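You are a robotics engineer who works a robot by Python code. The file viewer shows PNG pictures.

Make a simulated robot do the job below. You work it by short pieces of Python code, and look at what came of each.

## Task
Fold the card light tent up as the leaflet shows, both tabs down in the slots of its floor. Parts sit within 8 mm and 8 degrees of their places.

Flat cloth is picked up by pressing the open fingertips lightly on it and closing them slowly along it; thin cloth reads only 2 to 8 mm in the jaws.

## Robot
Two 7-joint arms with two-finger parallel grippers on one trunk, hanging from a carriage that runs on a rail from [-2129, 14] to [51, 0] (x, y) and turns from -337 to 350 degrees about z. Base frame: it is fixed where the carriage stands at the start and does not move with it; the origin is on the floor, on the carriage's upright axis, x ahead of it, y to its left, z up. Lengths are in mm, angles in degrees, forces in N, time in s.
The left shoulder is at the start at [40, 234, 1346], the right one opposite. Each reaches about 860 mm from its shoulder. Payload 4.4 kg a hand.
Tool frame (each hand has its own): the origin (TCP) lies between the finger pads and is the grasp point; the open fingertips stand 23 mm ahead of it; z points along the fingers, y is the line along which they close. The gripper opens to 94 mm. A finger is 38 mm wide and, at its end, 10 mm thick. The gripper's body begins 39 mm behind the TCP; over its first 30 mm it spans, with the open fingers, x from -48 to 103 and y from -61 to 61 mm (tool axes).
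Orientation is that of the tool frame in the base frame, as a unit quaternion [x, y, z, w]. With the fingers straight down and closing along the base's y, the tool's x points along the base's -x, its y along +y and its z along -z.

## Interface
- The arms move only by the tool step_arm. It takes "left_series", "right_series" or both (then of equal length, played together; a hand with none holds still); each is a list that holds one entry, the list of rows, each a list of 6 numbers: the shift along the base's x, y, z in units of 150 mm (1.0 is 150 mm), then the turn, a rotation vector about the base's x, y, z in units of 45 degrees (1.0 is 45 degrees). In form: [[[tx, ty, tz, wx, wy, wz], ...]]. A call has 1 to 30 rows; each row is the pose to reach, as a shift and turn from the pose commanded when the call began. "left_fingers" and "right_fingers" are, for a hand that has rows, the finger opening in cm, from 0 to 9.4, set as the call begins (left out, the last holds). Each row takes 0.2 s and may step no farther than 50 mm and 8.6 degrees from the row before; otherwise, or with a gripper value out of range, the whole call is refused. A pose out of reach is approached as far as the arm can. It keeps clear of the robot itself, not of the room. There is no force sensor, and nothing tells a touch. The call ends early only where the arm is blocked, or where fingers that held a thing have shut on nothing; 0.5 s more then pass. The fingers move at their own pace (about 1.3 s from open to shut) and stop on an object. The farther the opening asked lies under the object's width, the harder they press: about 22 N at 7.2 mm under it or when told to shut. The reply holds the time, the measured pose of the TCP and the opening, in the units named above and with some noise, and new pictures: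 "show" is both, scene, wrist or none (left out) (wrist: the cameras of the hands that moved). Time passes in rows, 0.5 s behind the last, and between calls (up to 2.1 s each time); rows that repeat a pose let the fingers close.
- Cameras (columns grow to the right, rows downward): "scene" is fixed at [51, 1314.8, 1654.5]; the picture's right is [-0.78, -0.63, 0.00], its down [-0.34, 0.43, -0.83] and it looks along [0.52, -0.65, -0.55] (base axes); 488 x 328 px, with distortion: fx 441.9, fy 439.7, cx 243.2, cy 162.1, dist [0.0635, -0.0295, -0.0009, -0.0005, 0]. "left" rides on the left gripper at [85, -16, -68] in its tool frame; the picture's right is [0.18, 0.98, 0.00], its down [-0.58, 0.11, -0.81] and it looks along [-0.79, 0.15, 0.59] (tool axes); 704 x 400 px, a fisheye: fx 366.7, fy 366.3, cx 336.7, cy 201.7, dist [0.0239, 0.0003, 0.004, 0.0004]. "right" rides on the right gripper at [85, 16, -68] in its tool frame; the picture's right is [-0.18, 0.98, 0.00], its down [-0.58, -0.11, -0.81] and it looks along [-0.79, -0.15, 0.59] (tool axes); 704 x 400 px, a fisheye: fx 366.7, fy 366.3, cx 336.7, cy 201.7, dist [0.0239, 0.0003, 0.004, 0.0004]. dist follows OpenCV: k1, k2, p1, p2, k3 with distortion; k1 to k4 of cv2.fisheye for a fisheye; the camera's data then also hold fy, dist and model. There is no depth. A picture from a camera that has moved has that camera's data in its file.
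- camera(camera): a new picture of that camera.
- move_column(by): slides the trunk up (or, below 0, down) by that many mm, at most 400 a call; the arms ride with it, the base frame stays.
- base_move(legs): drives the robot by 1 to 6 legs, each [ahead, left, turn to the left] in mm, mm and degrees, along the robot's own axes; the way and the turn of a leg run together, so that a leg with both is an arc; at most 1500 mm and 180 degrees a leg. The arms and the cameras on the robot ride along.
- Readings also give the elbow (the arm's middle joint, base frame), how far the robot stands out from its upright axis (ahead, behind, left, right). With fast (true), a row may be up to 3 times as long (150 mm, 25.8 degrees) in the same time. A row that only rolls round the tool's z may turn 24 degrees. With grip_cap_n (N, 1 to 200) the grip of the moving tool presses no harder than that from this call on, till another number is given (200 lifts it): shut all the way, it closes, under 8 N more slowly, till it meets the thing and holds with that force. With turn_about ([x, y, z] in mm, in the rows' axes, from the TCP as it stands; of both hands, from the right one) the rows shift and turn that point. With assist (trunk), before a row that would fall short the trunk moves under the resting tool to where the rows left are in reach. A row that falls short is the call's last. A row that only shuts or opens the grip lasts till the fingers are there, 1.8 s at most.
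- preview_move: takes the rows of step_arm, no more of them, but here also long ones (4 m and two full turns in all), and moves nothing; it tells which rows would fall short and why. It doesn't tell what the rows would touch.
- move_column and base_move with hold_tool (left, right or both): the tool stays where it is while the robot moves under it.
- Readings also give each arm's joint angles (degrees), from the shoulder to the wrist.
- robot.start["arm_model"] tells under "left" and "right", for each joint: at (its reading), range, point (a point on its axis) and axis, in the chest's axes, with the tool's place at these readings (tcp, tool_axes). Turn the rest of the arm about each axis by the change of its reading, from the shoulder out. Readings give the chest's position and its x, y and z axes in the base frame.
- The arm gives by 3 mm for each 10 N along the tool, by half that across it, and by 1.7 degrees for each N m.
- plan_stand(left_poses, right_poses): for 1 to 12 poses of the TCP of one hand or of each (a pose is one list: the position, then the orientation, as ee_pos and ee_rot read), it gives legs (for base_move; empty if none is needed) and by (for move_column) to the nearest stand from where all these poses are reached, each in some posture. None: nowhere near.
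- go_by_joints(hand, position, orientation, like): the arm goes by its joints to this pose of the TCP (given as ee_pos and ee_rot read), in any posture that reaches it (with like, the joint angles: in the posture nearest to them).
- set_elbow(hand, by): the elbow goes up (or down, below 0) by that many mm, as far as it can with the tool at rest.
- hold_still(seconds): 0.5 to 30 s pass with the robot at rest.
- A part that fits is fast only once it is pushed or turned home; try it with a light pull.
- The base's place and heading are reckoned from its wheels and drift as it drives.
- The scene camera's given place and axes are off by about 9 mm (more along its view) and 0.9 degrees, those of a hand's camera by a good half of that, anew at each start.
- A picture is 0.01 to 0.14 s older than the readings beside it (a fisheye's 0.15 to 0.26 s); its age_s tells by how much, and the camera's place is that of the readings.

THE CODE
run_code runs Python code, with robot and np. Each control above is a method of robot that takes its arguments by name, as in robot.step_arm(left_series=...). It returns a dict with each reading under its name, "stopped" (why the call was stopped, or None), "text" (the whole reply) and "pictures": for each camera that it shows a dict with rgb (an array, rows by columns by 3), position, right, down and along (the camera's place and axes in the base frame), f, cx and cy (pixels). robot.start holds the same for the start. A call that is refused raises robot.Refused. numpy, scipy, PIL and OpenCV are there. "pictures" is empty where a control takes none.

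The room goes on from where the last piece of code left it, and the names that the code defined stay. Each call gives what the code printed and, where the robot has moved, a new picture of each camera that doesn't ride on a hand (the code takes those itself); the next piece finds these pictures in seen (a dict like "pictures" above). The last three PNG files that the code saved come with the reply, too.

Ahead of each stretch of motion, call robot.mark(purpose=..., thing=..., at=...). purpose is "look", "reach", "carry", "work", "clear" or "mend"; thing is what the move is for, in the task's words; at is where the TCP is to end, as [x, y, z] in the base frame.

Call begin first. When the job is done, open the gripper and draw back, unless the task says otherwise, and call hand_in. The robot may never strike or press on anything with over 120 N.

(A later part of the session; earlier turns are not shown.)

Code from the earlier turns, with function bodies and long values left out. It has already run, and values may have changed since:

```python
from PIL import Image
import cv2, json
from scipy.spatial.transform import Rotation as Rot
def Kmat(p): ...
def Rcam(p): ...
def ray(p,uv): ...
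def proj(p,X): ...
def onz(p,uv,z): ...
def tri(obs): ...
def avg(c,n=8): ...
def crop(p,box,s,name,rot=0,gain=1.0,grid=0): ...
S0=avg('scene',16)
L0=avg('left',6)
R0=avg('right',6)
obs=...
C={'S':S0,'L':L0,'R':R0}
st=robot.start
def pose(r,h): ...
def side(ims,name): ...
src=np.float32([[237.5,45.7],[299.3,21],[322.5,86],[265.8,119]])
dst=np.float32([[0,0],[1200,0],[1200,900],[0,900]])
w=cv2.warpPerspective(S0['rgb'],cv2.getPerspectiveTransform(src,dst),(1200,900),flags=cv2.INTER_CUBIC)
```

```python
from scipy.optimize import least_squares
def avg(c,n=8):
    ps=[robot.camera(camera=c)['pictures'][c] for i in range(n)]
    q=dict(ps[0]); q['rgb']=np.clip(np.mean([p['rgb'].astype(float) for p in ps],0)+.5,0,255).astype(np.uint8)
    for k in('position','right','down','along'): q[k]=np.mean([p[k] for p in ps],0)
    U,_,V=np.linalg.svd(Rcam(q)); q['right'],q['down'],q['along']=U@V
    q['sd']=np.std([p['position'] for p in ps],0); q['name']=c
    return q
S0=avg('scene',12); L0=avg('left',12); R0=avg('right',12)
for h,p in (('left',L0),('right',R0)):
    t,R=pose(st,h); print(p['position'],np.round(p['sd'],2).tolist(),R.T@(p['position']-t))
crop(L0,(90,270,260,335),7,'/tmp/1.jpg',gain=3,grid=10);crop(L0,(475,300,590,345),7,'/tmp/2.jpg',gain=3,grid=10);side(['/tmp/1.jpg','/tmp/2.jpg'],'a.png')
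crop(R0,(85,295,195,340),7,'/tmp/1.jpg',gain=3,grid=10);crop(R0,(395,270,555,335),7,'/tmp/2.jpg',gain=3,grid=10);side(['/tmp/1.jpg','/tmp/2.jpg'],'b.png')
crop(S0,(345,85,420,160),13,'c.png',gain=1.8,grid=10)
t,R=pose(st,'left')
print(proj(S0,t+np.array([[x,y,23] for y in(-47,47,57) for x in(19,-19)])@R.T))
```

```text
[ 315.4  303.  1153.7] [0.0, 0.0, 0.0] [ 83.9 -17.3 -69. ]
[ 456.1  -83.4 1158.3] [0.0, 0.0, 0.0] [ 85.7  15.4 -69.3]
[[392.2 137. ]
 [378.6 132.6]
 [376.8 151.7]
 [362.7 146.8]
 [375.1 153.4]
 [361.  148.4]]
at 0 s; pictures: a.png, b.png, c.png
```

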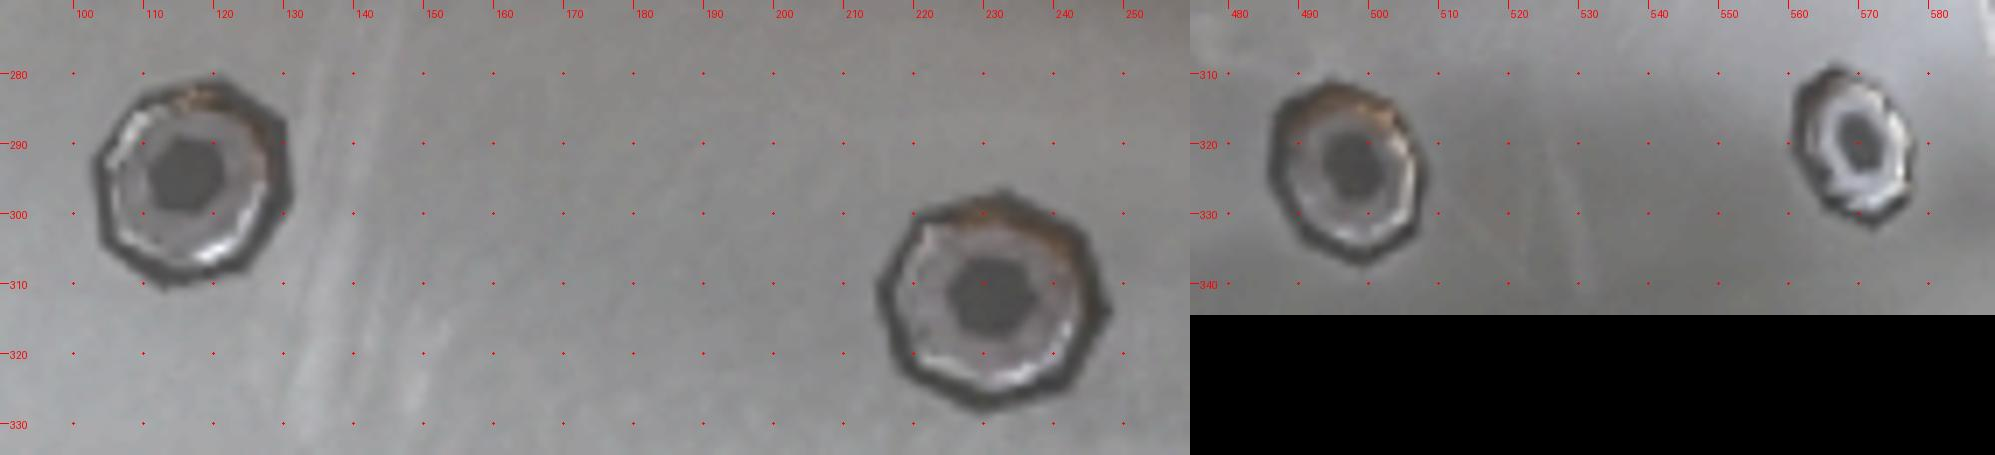

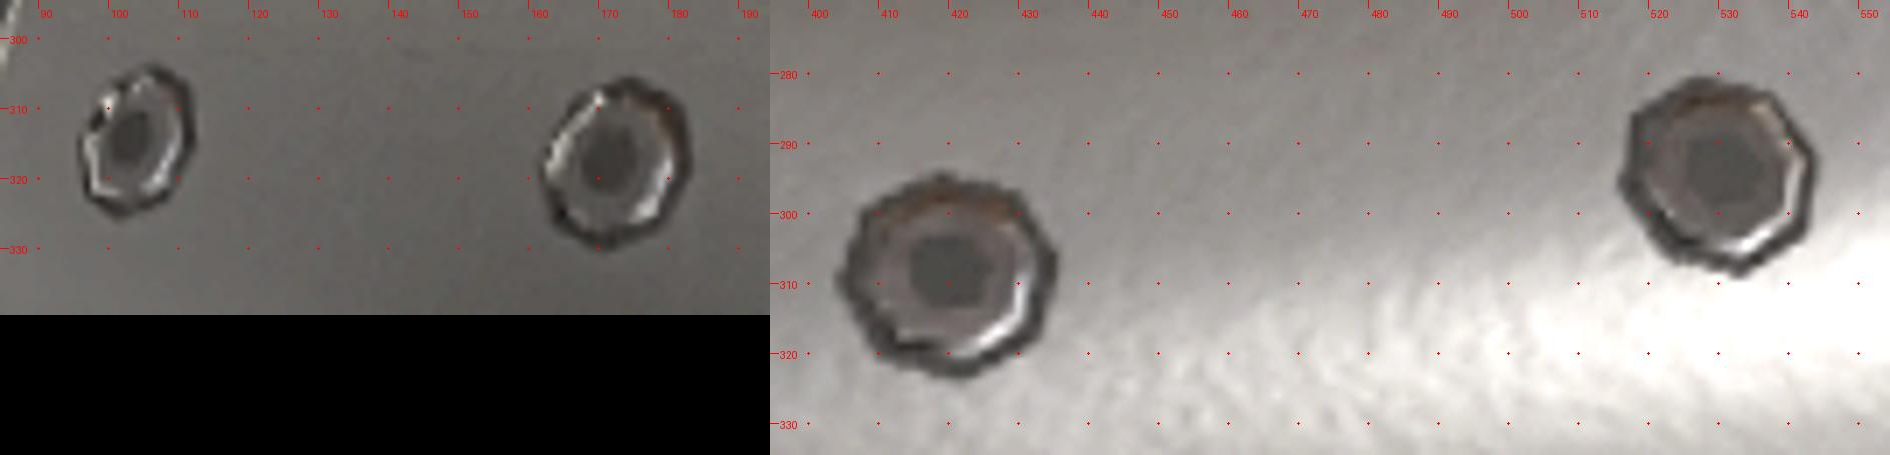

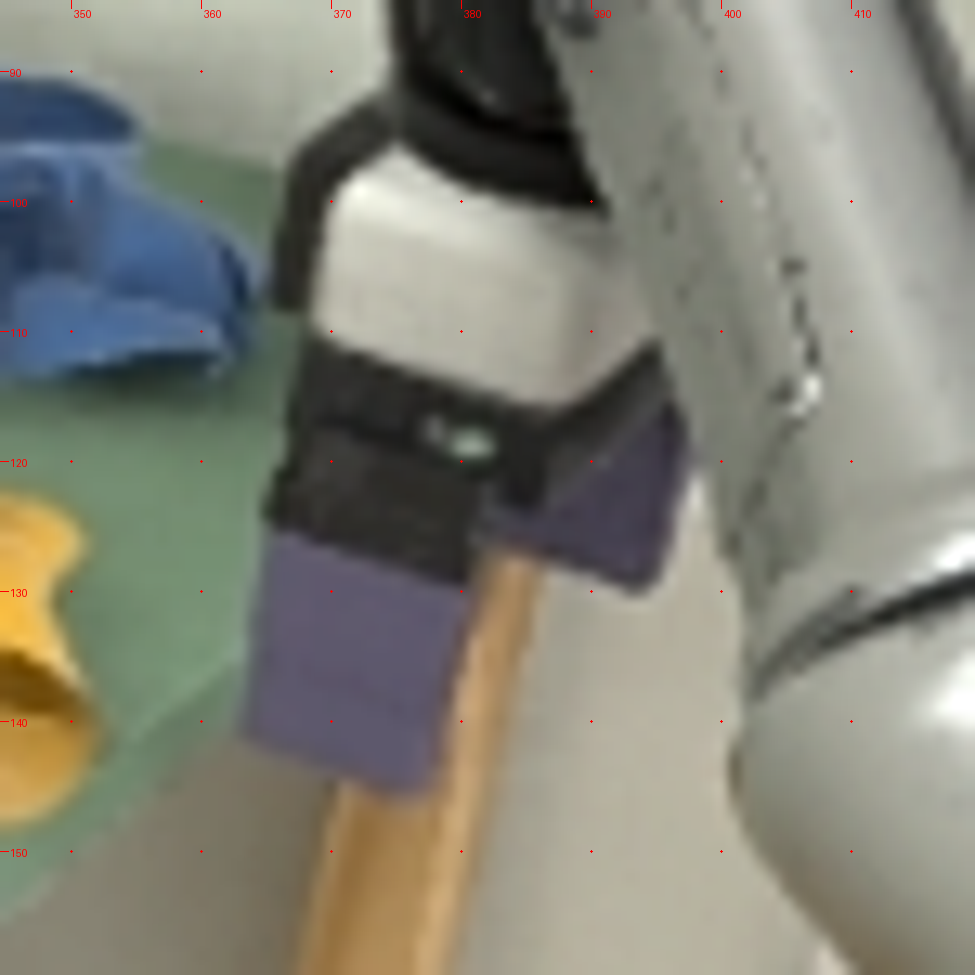

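```python
# parameters: name -> (prior, sd)
PR={}
for c,(sp,sr) in {'scene':(9,.9),'left':(4,.5),'right':(4,.5)}.items():
    for i in range(3): PR[f'{c}_t{i}']=(0,sp); PR[f'{c}_r{i}']=(0,sr)
PR.update(dict(ox=(679,100),oy=(280,100),oz=(816,100),hd=(20,30),FL=(217,50),FD=(181,50),D=(170,50),H1=(135,50),W=(200,50),H2=(130,50),HB=(130,50),sl=(63,20),sv=(173,20),su=(205,30),sbu=(100,20),sev=(85,20),fx=(19,.5),fy=(47,1.),fz=(23,.7)))
for i,y in enumerate((-45,-25,25,45)):
    pass
PR.update(dict(scx=(25,20),scz=(-50,20),scy1=(25,20),scy2=(45,20),scx2=(25,20)))
def corr(p,q):
    c=p['name']; o=dict(p); R=Rcam(p)
    o['position']=p['position']+np.array([q[f'{c}_t{i}'] for i in range(3)])@R
    R2=Rot.from_rotvec(np.radians([q[f'{c}_r{i}'] for i in range(3)])).as_matrix()@R
    o['right'],o['down'],o['along']=R2
    return o
def axes(hd):
    a=np.radians(hd); return np.array([-np.sin(a),np.cos(a),0]),np.array([np.cos(a),np.sin(a),0])
Z=np.array([0,0,1.])
def cardpt(q,u,v,z=0):
    U,V=axes(q['hd']); return np.array([q['ox'],q['oy'],q['oz']])+u*U+v*V+z*Z
def flat(q):
    h2=q['H1'];h3=h2+q['W'];e=h3+q['H2'];D=q['D']
    return dict(floor_back_end=(-q['FL'],q['FD']),floor_front_end=(-q['FL'],0),floor_back_h1=(0,q['FD']),h1_back=(0,D),h1_front=(0,0),h2_front=(h2,0),h2_back=(h2,D),h3_front=(h3,0),h3_back=(h3,D),end_front=(e,0),end_back=(e,D),flap_h2=(h2,D+q['HB']),flap_h3=(h3,D+q['HB']),slotB_a=(-q['sbu']-q['sl']/2,q['sv']),slotB_b=(-q['sbu']+q['sl']/2,q['sv']),slotE_a=(-q['su'],q['sev']+q['sl']/2),slotE_b=(-q['su'],q['sev']-q['sl']/2))
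C={'S':S0,'L':L0,'R':R0}
OB=[]
for k,o in obs.items():
    for c,uv in o.items(): OB.append((C[c],uv,(lambda q,k=k:cardpt(q,*flat(q)[k])),.5,c+' '+k))
CT={'left':np.array([84.8,-16.3,-69.]),'right':np.array([84.8,16.3,-69.])}
def toolof(p,r):
    t,R=pose(r,p['name']); return p['position']-R@CT[p['name']],R
for p,fs,ss in ((L0,[(187,60),(197.5,148),(497.5,110.5),(451.3,181.5)],[(116,294.6),(231.2,311.8),(497.8,323.1),(570.3,319.7)]),(R0,[(172.5,113.7),(217.7,182),(473.3,66),(464.3,148.5)],[(103,314.2),(171.6,317.3),(420.3,307.8),(530.2,293.8)])):
    t,R=toolof(p,st)
    for (sx,sy),uv in zip([(1,-1),(-1,-1),(1,1),(-1,1)],fs):
        OB.append((p,uv,(lambda q,t=t,R=R,sx=sx,sy=sy:t+R@[sx*q['fx'],sy*q['fy'],q['fz']]),1.5,'finger'))
    for (kx,ky,sy),uv in zip([('scx2','scy2',-1),('scx','scy1',-1),('scx','scy1',1),('scx2','scy2',1)],ss):
        OB.append((p,uv,(lambda q,t=t,R=R,kx=kx,ky=ky,sy=sy:t+R@[q[kx],sy*q[ky],q['scz']]),.7,'screw'))
t,R=pose(st,'left')
for pt,uv in (((19,-47,23),(394.5,130.7)),((19,54,23),(377.5,146.3)),((-19,54,23),(362.7,141.6))):
    OB.append((S0,uv,(lambda q,X=t+R@pt:X),.8,'S finger'))
def bundle(verbose=True):
    ks=list(PR); x0=np.array([PR[k][0] for k in ks],float); sd=np.array([PR[k][1] for k in ks],float)
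    def f(x):
        q=dict(zip(ks,x)); cache={}; r=[]
        for p,uv,g,s,n in OB:
            if id(p) not in cache: cache[id(p)]=corr(p,q)
            r.append((proj(cache[id(p)],g(q))[0]-uv)/s)
        return np.r_[np.ravel(r),(x-x0)/sd]
    s=least_squares(f,x0,x_scale=sd); cov=np.linalg.inv(s.jac.T@s.jac)
    if verbose:
        print(', '.join(f'{k}={v:.2f}±{e:.2f}' for k,v,e in zip(ks,s.x,np.sqrt(np.diag(cov)))))
        for o,r in zip(OB,s.fun[:2*len(OB)].reshape(-1,2)):
            if np.abs(r).max()>1.5: print(o[4],r*o[3])
        print('cost',s.cost,len(OB))
    return dict(zip(ks,s.x))
Q=bundle()
Sc=corr(S0,Q);Lc=corr(L0,Q);Rc=corr(R0,Q)
zt=Q['oz']-3
print('table edge',onz(Lc,[(380,116),(430,126),(587,162),(620,170),(200,91),(140,75)],zt))
print('cloth y',onz(Rc,[(333,94),(526,13),(430,127),(385,126)],zt+5))
print('cloth b',onz(Rc,[(391,186),(360,213)],zt+5))
print('leaflet',onz(Sc,[(265.8,119),(230,104.5)],zt))
print('tray',onz(Lc,[(592.5,172.5),(567,199)],zt), tri([(Lc,(604,198)),(Sc,(190,254))]))
print('wall',onz(Sc,[(160,140),(70,187),(225,107)],zt))
```

```text
scene_t0=-4.25±4.48, scene_r0=1.01±0.16, scene_t1=2.85±3.61, scene_r1=-0.12±0.21, scene_t2=2.61±6.86, scene_r2=1.08±0.18, left_t0=-1.25±0.33, left_r0=0.14±0.14, left_t1=1.25±0.71, left_r1=-0.26±0.15, left_t2=7.42±1.39, left_r2=0.25±0.09, right_t0=3.56±0.36, right_r0=0.16±0.19, right_t1=0.61±0.74, right_r1=0.06±0.14, right_t2=3.67±1.43, right_r2=-0.01±0.09, ox=682.87±1.99, oy=285.74±1.12, oz=802.87±1.87, hd=20.39±0.16, FL=214.15±1.52, FD=181.92±1.32, D=169.28±1.13, H1=135.26±0.74, W=196.61±1.74, H2=135.07±1.76, HB=133.26±1.37, sl=63.42±0.86, sv=169.36±1.19, su=200.64±1.48, sbu=101.23±0.69, sev=83.30±1.32, fx=18.55±0.28, fy=48.16±0.59, fz=22.89±0.67, scx=26.11±0.79, scz=-48.81±1.06, scy1=21.85±0.41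, scy2=39.78±0.73, scx2=26.15±0.78
L h2_back [0.8 0. ]
L flap_h2 [-1.1 -0.2]
cost 19.93986992193954 53
table edge [[605.1 412.3 799.9]
 [606.8 480.8 799.9]
 [608.3 771.5 799.9]
 [606.4 861.2 799.9]
 [602.4 188.5 799.9]
 [584.5 111.7 799.9]]
cloth y [[ 721.2 -134.4  804.9]
 [ 638.2   89.7  804.9]
 [ 794.6  -19.6  804.9]
 [ 783.7  -78.4  804.9]]
cloth b [[ 910.2  -79.9  804.9]
 [ 975.  -137.4  804.9]]
leaflet [[ 952.6   51.8  799.9]
 [1142.    49.4  799.9]]
tray [[627.6 803.9 799.9]
 [704.6 805.1 799.9]] (array([626.2, 800.2, 854.8]), [array([ 0.1, -0.3]), array([-0.1, -0.2])])
wall [[1148.8  432.8  799.9]
 [1147.5  800.3  799.9]
 [1142.9   80.4  799.9]]
at 0 s; pictures: none, as the robot has not moved
```

```python
AM=st['arm_model']
def rotm(a,t):
    K=np.array([[0,-a[2],a[1]],[a[2],0,-a[0]],[-a[1],a[0],0]]); return np.eye(3)+np.sin(t)*K+(1-np.cos(t))*K@K
def fk(h,j,stand):
    m=AM[h]; R=rotm(Z,np.radians(stand[3])); t=np.array(stand[:3],float); ps=[];ax=[]
    for i in range(7):
        a=np.array(m['axis'][i]);a=a/np.linalg.norm(a);p=np.array(m['point'][i])
        ps.append(R@p+t);ax.append(R@a)
        Ri=rotm(a,np.radians(j[i]-m['at'][i])); t=t+R@(p-Ri@p); R=R@Ri
    return R@np.array(m['tcp'])+t,R@np.array(m['tool_axes']).T,np.array(ps),np.array(ax)
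def ik(h,j,stand,T,Rt,it=40,center=0.0):
    j=np.array(j,float); rg=np.array(AM[h]['range'])
    for k in range(it):
        t,R,ps,ax=fk(h,j,stand)
        e=np.r_[(T-t)/300,Rot.from_matrix(Rt@R.T).as_rotvec()]
        if np.linalg.norm(e)<3e-4 and k>1: break
        J=np.vstack([np.cross(ax,t-ps).T/300,ax.T]); w=np.ones(7)
        for _ in range(3):
            Jw=J*w; Ji=Jw.T@np.linalg.inv(Jw@Jw.T+1e-3*np.eye(6)); d=Ji@e
            if center and k==0:
                g=-center*((j-rg.mean(1))/(rg[:,1]-rg[:,0])*2)**3*w; d=d+g-Ji@(Jw@g)
            d=np.degrees(d); d*=min(1,10/np.abs(d).max()); bad=((j+d<rg[:,0])|(j+d>rg[:,1]))&(w>0)
            if not bad.any(): break
            w[bad]=0
        j=np.clip(j+d,rg[:,0],rg[:,1])
    t,R,ps,ax=fk(h,j,stand)
    return j,np.linalg.norm(T-t),np.degrees(Rot.from_matrix(Rt@R.T).magnitude()),ps
def frame(z,x):
    z=np.array(z,float);z/=np.linalg.norm(z);x=np.array(x,float);x=x-z*(x@z);x/=np.linalg.norm(x);return np.c_[x,np.cross(z,x),z]
def interp(a,b,n):
    rv=Rot.from_matrix(b[1]@a[1].T).as_rotvec()
    return [(a[0]+(b[0]-a[0])*s,Rot.from_rotvec(rv*s).as_matrix()@a[1]) for s in np.arange(1,n+1)/n]
def sim(h,j,stand,keys,n=12,center=.05):
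    cur=fk(h,j,stand)[:2]
    for nm,k in keys:
        worst=0
        for T,R in interp(cur,k,n):
            j,e,a,ps=ik(h,j,stand,T,R,center=center); worst=max(worst,e+a)
        print(f'{h} {nm:10s}',np.round(j),f'err {e:.0f},{a:.0f} worst {worst:.0f}','elbow',np.round(ps[3]),'wrist',np.round(ps[5]))
        cur=k
    return j
O=np.array([Q['ox'],Q['oy'],Q['oz']]);U,V=axes(Q['hd'])
def dirn(a,U): return U*np.cos(np.radians(a))+Z*np.sin(np.radians(a))
def plan(th,zc,O2,hd2):
    stand=(51,0,zc,th); U2,V2=axes(hd2)
    lk=[('pre',(O+360*U-50*V,frame(V,U)))]+[(f'lift{a}',(O+360*dirn(a,U)+15*V,frame(V,dirn(a,U)))) for a in(0,30,60,90,110,90)]
    lk+=[('wall1',(O+90*Z+15*V,frame(V,Z))),('moved',(O2+90*Z+15*V2,frame(V2,Z))),('off',(O2+90*Z-40*V2,frame(V2,Z)))]
    zf=-U2*np.cos(.4)-Z*np.sin(.4)
    lk+=[('side',(O2+70*U2+20*V2+170*Z,frame(V2+zf,Z))),('flap0',(O2-20*U2+235*V2+170*Z,frame(zf,Z))),('flap1',(O2-20*U2+183*V2+70*Z,frame(zf,Z)))]
    sim('left',st['left_joint angles'],stand,lk)
    zp=np.array([np.cos(.9),np.sin(.9),0])*np.cos(.75)-Z*np.sin(.75)
    for xs in (-1,):
        rk=[('press',(O-80*U+35*V+30*Z,frame(zp,xs*Z)))]
        def w2(a2,a3): return (O2+135*Z+198*dirn(90+a2,U2)+52*dirn(90+a2+a3,U2)+15*V2,frame(V2,-dirn(90+a2+a3,U2)))
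        rk+=[(f'w{a},{b}',w2(a,b)) for a,b in((0,0),(45,0),(90,0),(85,45),(85,90),(85,120),(90,90))]
        sim('right',st['right_joint angles'],stand,rk)
for th,zc in((8,1080),(8,1150)):
    print(th,zc);plan(th,zc,np.array([595,320,803.]),45)
```

```text
8 1080
left pre        [ 17.  72. -47.  96. -55. -42.  40.] err 0,0 worst 0 elbow [ 71. 591. 952.] wrist [359. 549. 803.]
left lift0      [ 26.  63. -46.  83. -57. -32.  38.] err 0,0 worst 0 elbow [114. 573. 919.] wrist [420. 572. 803.]
left lift30     [ 50.  74. -57. 103. -16. -39. -24.] err 0,0 worst 0 elbow [ 119.  602. 1009.] wrist [436. 527. 983.]
left lift60     [ 75.  61. -64. 110.   5. -60. -76.] err 0,0 worst 0 elbow [ 215.  576. 1038.] wrist [ 482.  403. 1115.]
left lift90     [  89.   37.  -75.  101.    5.  -77. -104.] err 0,0 worst 0 elbow [ 345.  481. 1083.] wrist [ 545.  235. 1163.]
left lift110    [  93.   20.  -85.   88.    4.  -81. -117.] err 0,0 worst 0 elbow [ 403.  386. 1103.] wrist [ 588.  119. 1141.]
left lift90     [  90.   37.  -76.  101.    6.  -77. -104.] err 0,0 worst 0 elbow [ 344.  481. 1086.] wrist [ 545.  235. 1163.]
left wall1      [ 65.  35. -85.  95. -23. -72. -82.] err 0,0 worst 0 elbow [323. 469. 948.] wrist [545. 235. 893.]
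left moved      [  58.   38.  -79.  106.  -26. -103.  -88.] err 0,0 worst 0 elbow [297. 478. 919.] wrist [491. 216. 893.]
left off        [  53.   35.  -77.  113.  -32. -111.  -93.] err 0,0 worst 0 elbow [293. 463. 892.] wrist [452. 177. 893.]
left side       [  62.   69.  -68.  126.   11.  -52. -106.] err 0,0 worst 0 elbow [ 159.  593. 1012.] wrist [ 404.  377. 1018.]
left flap0      [  93.   26. -145.   18.   32.   66.  -92.] err 0,0 worst 0 elbow [ 379.  432. 1075.] wrist [ 670.  578. 1036.]
left flap1      [  91.   38. -128.   48.   20.   45. -105.] err 0,0 worst 0 elbow [ 338.  488. 1066.] wrist [633. 541. 936.]
right press      [ 64.  -7. -57.  47.  47. -48.   0.] err 0,0 worst 0 elbow [ 450. -112.  934.] wrist [670. 130. 943.]
right w0,0       [ 75. -16. -51.  78.   5. -53.  42.] err 0,0 worst 0 elbow [ 448.  -52. 1006.] wrist [ 491.  216. 1188.]
right w45,0      [ 63.  -6. -36.  77.  19. -40.  60.] err 0,0 worst 0 elbow [ 453. -125.  931.] wrist [ 616.   91. 1115.]
right w90,0      [ 49.  -3. -30.  66.  40. -21.  72.] err 0,0 worst 0 elbow [ 413. -148.  854.] wrist [668.  39. 938.]
right w85,45     [ 44. -12. -16.  66.  42. -26.  94.] err 0,0 worst 0 elbow [ 382. -103.  837.] wrist [659.  48. 922.]
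right w85,90     [ 38. -23.  -4.  67.  39. -30. 124.] err 0,0 worst 0 elbow [339. -47. 830.] wrist [634.  73. 903.]
right w85,120    [ 37. -23.  -9.  70.  34. -29. 161.] err 0,0 worst 0 elbow [330. -45. 824.] wrist [615.  92. 908.]
right w90,90     [ 39. -15. -17.  66.  41. -22. 141.] err 0,0 worst 0 elbow [355. -87. 820.] wrist [631.  76. 886.]
8 1150
left pre        [ 16.  64. -50.  86. -67. -42.  49.] err 0,0 worst 0 elbow [ 84. 571. 978.] wrist [359. 549. 803.]
left lift0      [ 25.  57. -49.  72. -72. -33.  52.] err 0,0 worst 0 elbow [131. 550. 955.] wrist [420. 572. 803.]
left lift30     [ 42.  70. -56.  99. -29. -39. -14.] err 0,0 worst 0 elbow [ 123.  594. 1048.] wrist [436. 527. 983.]
left lift60     [ 66.  61. -65. 109.  -5. -58. -69.] err 0,0 worst 0 elbow [ 207.  575. 1078.] wrist [ 482.  403. 1115.]
left lift90     [  81.   37.  -75.  103.   -3.  -77. -101.] err 0,0 worst 0 elbow [ 340.  483. 1106.] wrist [ 545.  235. 1163.]
left lift110    [  85.   20.  -84.   89.   -4.  -81. -114.] err 0,0 worst 0 elbow [ 401.  387. 1120.] wrist [ 588.  119. 1141.]
left lift90     [  81.   37.  -75.  103.   -3.  -77. -101.] err 0,0 worst 0 elbow [ 340.  483. 1106.] wrist [ 545.  235. 1163.]
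left wall1      [ 57.  33. -83.  87. -32. -69. -77.] err 0,0 worst 0 elbow [313. 450. 974.] wrist [545. 235. 893.]
left moved      [ 49.  35. -76.  99. -34. -98. -84.] err 0,0 worst 0 elbow [278. 460. 942.] wrist [491. 216. 893.]
left off        [  43.   33.  -73.  106.  -40. -104.  -90.] err 0,0 worst 0 elbow [265. 445. 914.] wrist [452. 177. 893.]
left side       [ 51.  67. -68. 122.  -2. -48. -99.] err 0,0 worst 0 elbow [ 155.  587. 1049.] wrist [ 404.  377. 1018.]
left flap0      [  86.   25. -140.   14.   31.   65.  -97.] err 7,0 worst 7 elbow [ 380.  425. 1099.] wrist [ 664.  574. 1037.]
left flap1      [  81.   33. -124.   37.   22.   49. -109.] err 0,0 worst 4 elbow [ 349.  465. 1079.] wrist [633. 541. 936.]
right press      [ 61. -10. -58.  36.  49. -39.  -7.] err 0,0 worst 0 elbow [434. -92. 987.] wrist [670. 130. 943.]
right w0,0       [ 64. -16. -51.  80.  -2. -49.  40.] err 0,0 worst 0 elbow [ 429.  -54. 1015.] wrist [ 491.  216. 1188.]
right w45,0      [ 55.  -5. -36.  77.  17. -34.  58.] err 0,0 worst 0 elbow [ 432. -130.  959.] wrist [ 616.   91. 1115.]
right w90,0      [ 49.   0. -41.  58.  51.  -8.  69.] err 0,0 worst 0 elbow [ 415. -167.  920.] wrist [668.  39. 938.]
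right w85,45     [ 44.  -6. -29.  58.  62. -13.  85.] err 0,0 worst 0 elbow [ 389. -136.  901.] wrist [659.  48. 922.]
right w85,90     [ 37. -17. -13.  59.  59. -19. 112.] err 0,0 worst 0 elbow [346. -81. 885.] wrist [634.  73. 903.]
right w85,120    [ 35. -23.  -6.  62.  52. -23. 140.] err 0,0 worst 0 elbow [321. -49. 884.] wrist [615.  92. 908.]
right w90,90     [ 38. -13. -20.  56.  68. -14. 116.] err 0,0 worst 0 elbow [354. -97. 883.] wrist [631.  76. 886.]
at 0 s; pictures: none, as the robot has not moved
```

```python
CMD={};LAST={}
def sync(r):
    for h in('left','right'): CMD[h]=pose(r,h)
def brief(r):
    LAST.update(r)
    print('stopped:',r['stopped'],'t',r.get('clock'))
    for h in('left','right'):
        t,R=pose(r,h); s=''
        if h in CMD: s=f"dev {np.round(t-CMD[h][0],1)} {np.round(np.degrees(Rot.from_matrix(R@CMD[h][1].T).as_rotvec()),1)}"
        print(h,t,'gap',r[h+'_finger_gap'],s,'j',np.round(r[h+'_joint angles']),'elbow',np.round(r[h+'_elbow']))
def rows(h,ps):
    t0,R0_=CMD[h]
    return [[np.r_[(t-t0)/150,np.degrees(Rot.from_matrix(R@R0_.T).as_rotvec())/45].tolist() for t,R in ps]]
def go(left=None,right=None,lf=None,rf=None,preview=False,**kw):
    n=max(len(x) for x in(left,right) if x is not None); a={}; P_={}
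    for h,ps,f in(('left',left,lf),('right',right,rf)):
        if ps is None: continue
        ps=list(ps)+[ps[-1]]*(n-len(ps)); P_[h]=ps; a[h+'_series']=rows(h,ps)
        if f is not None and not preview: a[h+'_fingers']=f
    if preview:
        r=robot.preview_move(**a); print(r['text']); return r
    r=robot.step_arm(**a,**kw)
    for h in P_: CMD[h]=P_[h][-1]
    brief(r)
    if r['stopped']: print(r['text'])
    return r
def ease(n,k=.25):
    s=np.arange(1,n+1)/n; v=1/(1-k)
    return np.where(s<k,v*s*s/(2*k),np.where(s>1-k,1-v*(1-s)**2/(2*k),v*(s-k/2)))
def line(a,b,n,via=None):
    rv=Rot.from_matrix(b[1]@a[1].T).as_rotvec(); out=[]
    for s in ease(n):
        pts=[a[0]]+list(via or [])+[b[0]]
        while len(pts)>1: pts=[p+(q_-p)*s for p,q_ in zip(pts,pts[1:])]
        out.append((pts[0],Rot.from_rotvec(rv*s).as_matrix()@a[1]))
    return out
robot.mark(purpose='reach',thing='card light tent',at=(O+360*U+15*V).tolist())
r=robot.base_move(legs=[[50,0,8]])
print(r['text']); sync(r); LAST.update(r)
RL=frame(V,U)
a=np.radians(33);pp=np.radians(62)
RP=frame([np.cos(a)*np.cos(pp),np.sin(a)*np.cos(pp),-np.sin(pp)],-Z)
lp=line(CMD['left'],(O+360*U-50*V+239*Z,RL),24)
rp=line(CMD['right'],(O-115*U+22*V+(30+40+240)*Z,RP),24)
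go(lp,rp,preview=True);
```

```text
clock: 1.3
left_ee_pos: [400.3, 372.4, 1084.6]
left_ee_rot: [-0.069, 0.998, 0.0, 0.0]
left_finger_gap: 94.0
left_joint angles: [27.5, 55.2, -30.2, 124.6, 65.2, -108.3, 47.8]
left_elbow: [140.9, 551.9, 1155.6]
right_ee_pos: [598.4, -23.2, 1089.5]
right_ee_rot: [-0.07, 0.998, 0.0, 0.0]
right_finger_gap: 93.9
right_joint angles: [50.6, 17.0, -46.8, 93.1, 49.7, -115.2, 51.8]
right_elbow: [426.4, -273.6, 1132.4]
trunk travel left (down, up): [-483.0, 287.0]
robot x, y, heading: [47.6, -0.3, 8.2]
stands out: [597.0, 94.0, 617.0, 401.0]
chest position: [49.5, -0.7, 1346.6]
chest axes: [[0.9902, 0.1393, 0.0004], [-0.1393, 0.9902, 0.0001], [-0.0004, -0.0001, 1.0]]
every row is in reach
at 1 s; pictures: scene
```

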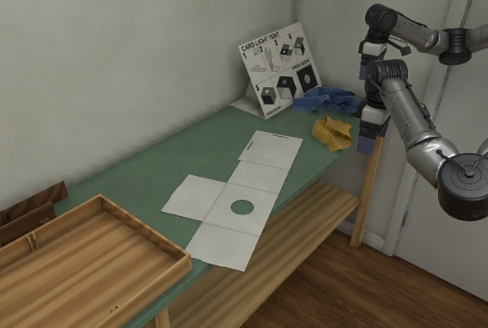

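```python
def snap(n=6):
    out=[avg(c,n) for c in('scene','left','right')]
    for p in out: p['read']=dict(LAST)
    return out
def show(S,L,R):
    crop(S,(100,0,488,300),3.5,'a.png',gain=1.3)
    crop(L,(0,0,704,300),2.4,'b.png',gain=1.2,grid=50)
    crop(R,(0,0,704,300),2.4,'c.png',gain=1.2,grid=50)
S1,L1,R1=snap()
robot.mark(purpose='reach',thing='card light tent: side wall (left hand) and floor (right hand)',at=(O+360*U+15*V).tolist())
r=go(lp,rp,lf=5,rf=6)
S2,L2,R2=snap(); show(S2,L2,R2)
```

```text
stopped: None t 6.4
left [ 509.5  605.4 1042.3] gap 49.7 dev [-1.1 -0.4  0.4] [-0.3 -0.2  0.1] j [ 18.  69. -50.  92. -59. -42.  44.] elbow [  75.  584. 1204.]
right [ 742.1  187.2 1113.1] gap 59.9 dev [-1.5  1.6  0.2] [ 0.   0.3 -0.3] j [ 72.  -9. -62.  41.  45. -69.  20.] elbow [ 458.  -96. 1245.]
at 6 s; pictures: scene, a.png, b.png, c.png
```

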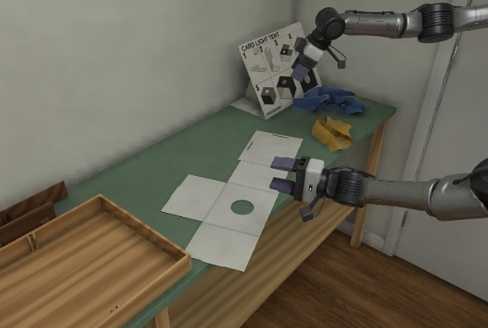

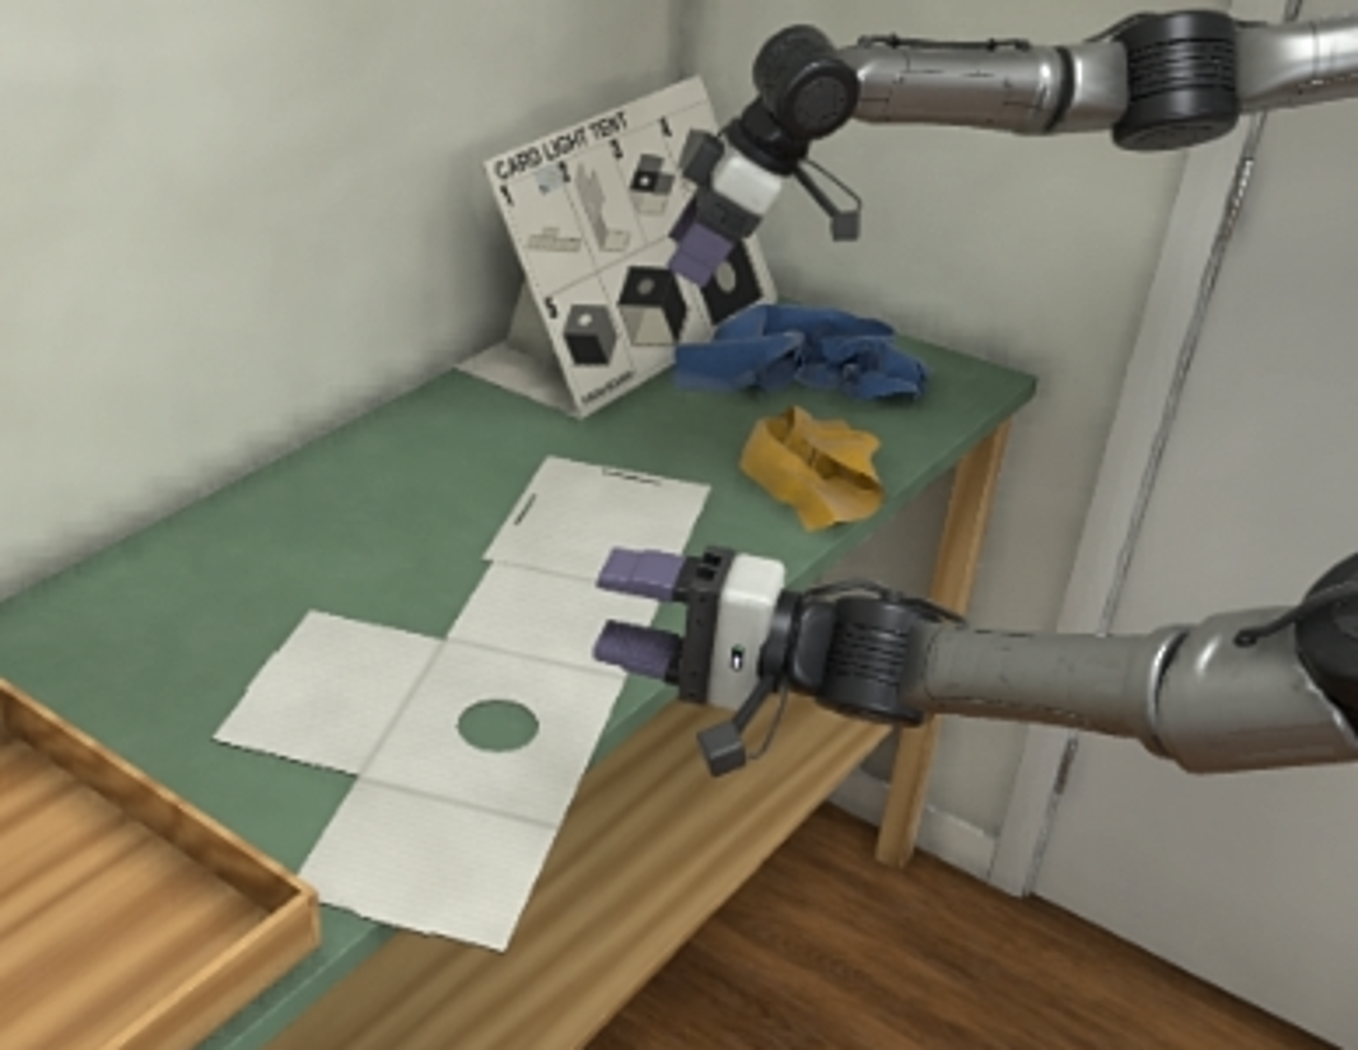

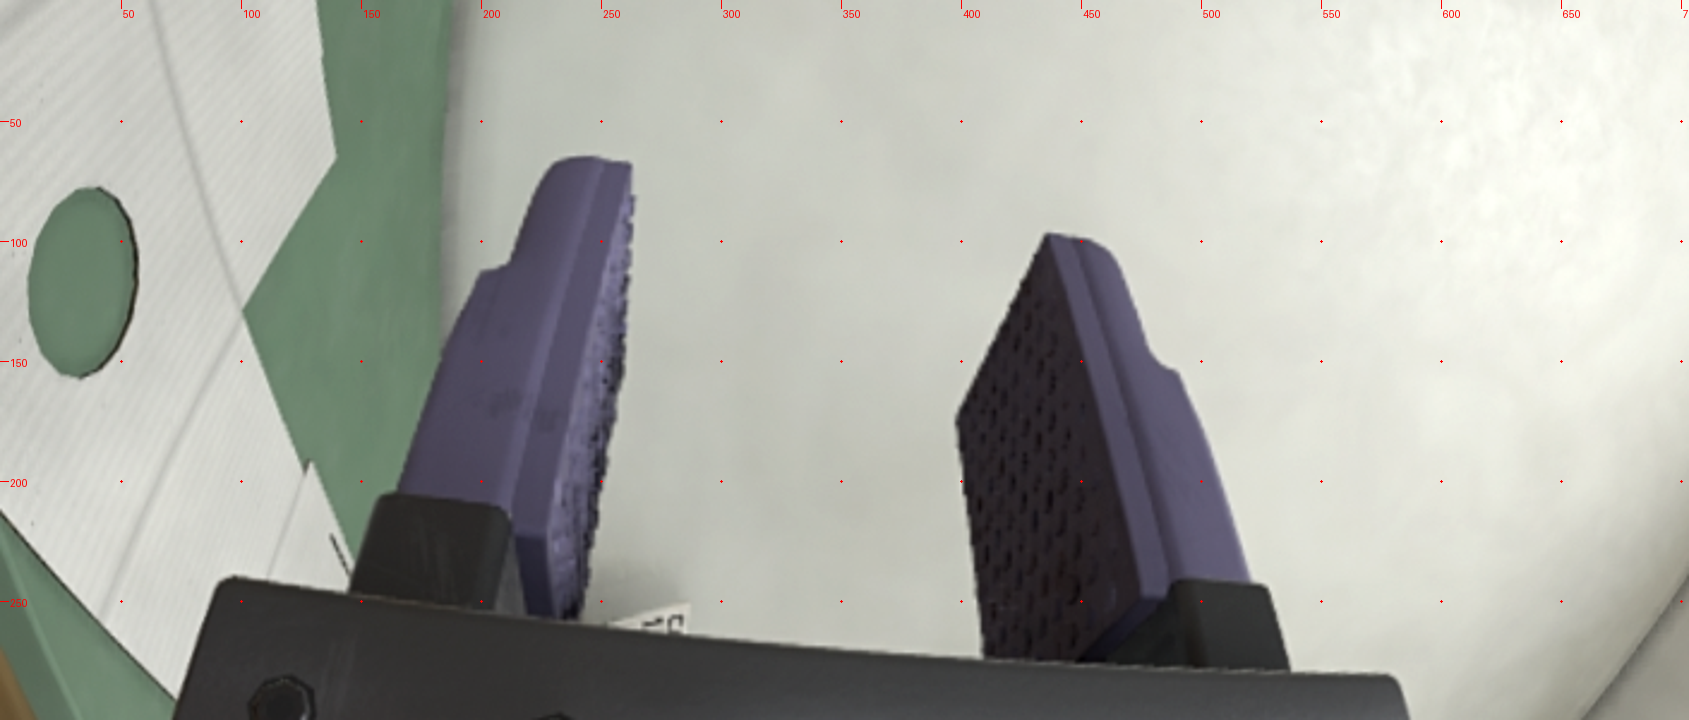

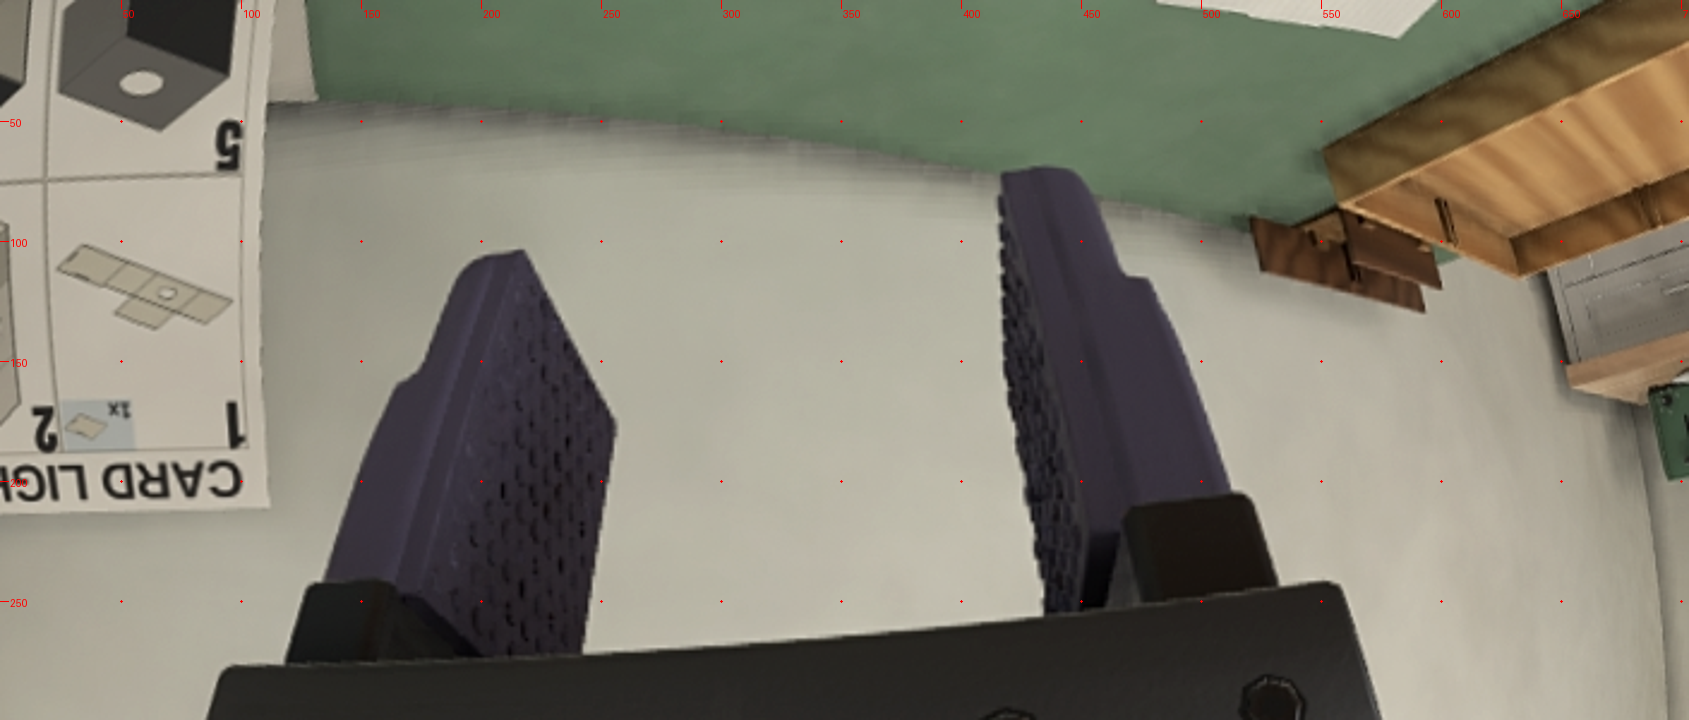

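```python
r=robot.move_column(by=-240)
for h in CMD: CMD[h]=(CMD[h][0]-240*Z,CMD[h][1])
brief(r); print(r['chest position'])
S3,L3,R3=snap(); show(S3,L3,R3)
```

```text
stopped: None t 9.8
left [510.1 605.5 802.8] gap 49.7 dev [-0.5 -0.3  0.9] [-0.3 -0.2  0.1] j [ 20.  69. -52.  92. -59. -43.  44.] elbow [ 75. 585. 967.]
right [744.6 186.4 873.1] gap 59.9 dev [1.  0.8 0.2] [-0.1  0.3 -0.3] j [ 72.  -9. -63.  41.  47. -68.  20.] elbow [ 455.  -95. 1008.]
[47.8, -0.6, 1106.0]
at 10 s; pictures: scene, a.png, b.png, c.png
```

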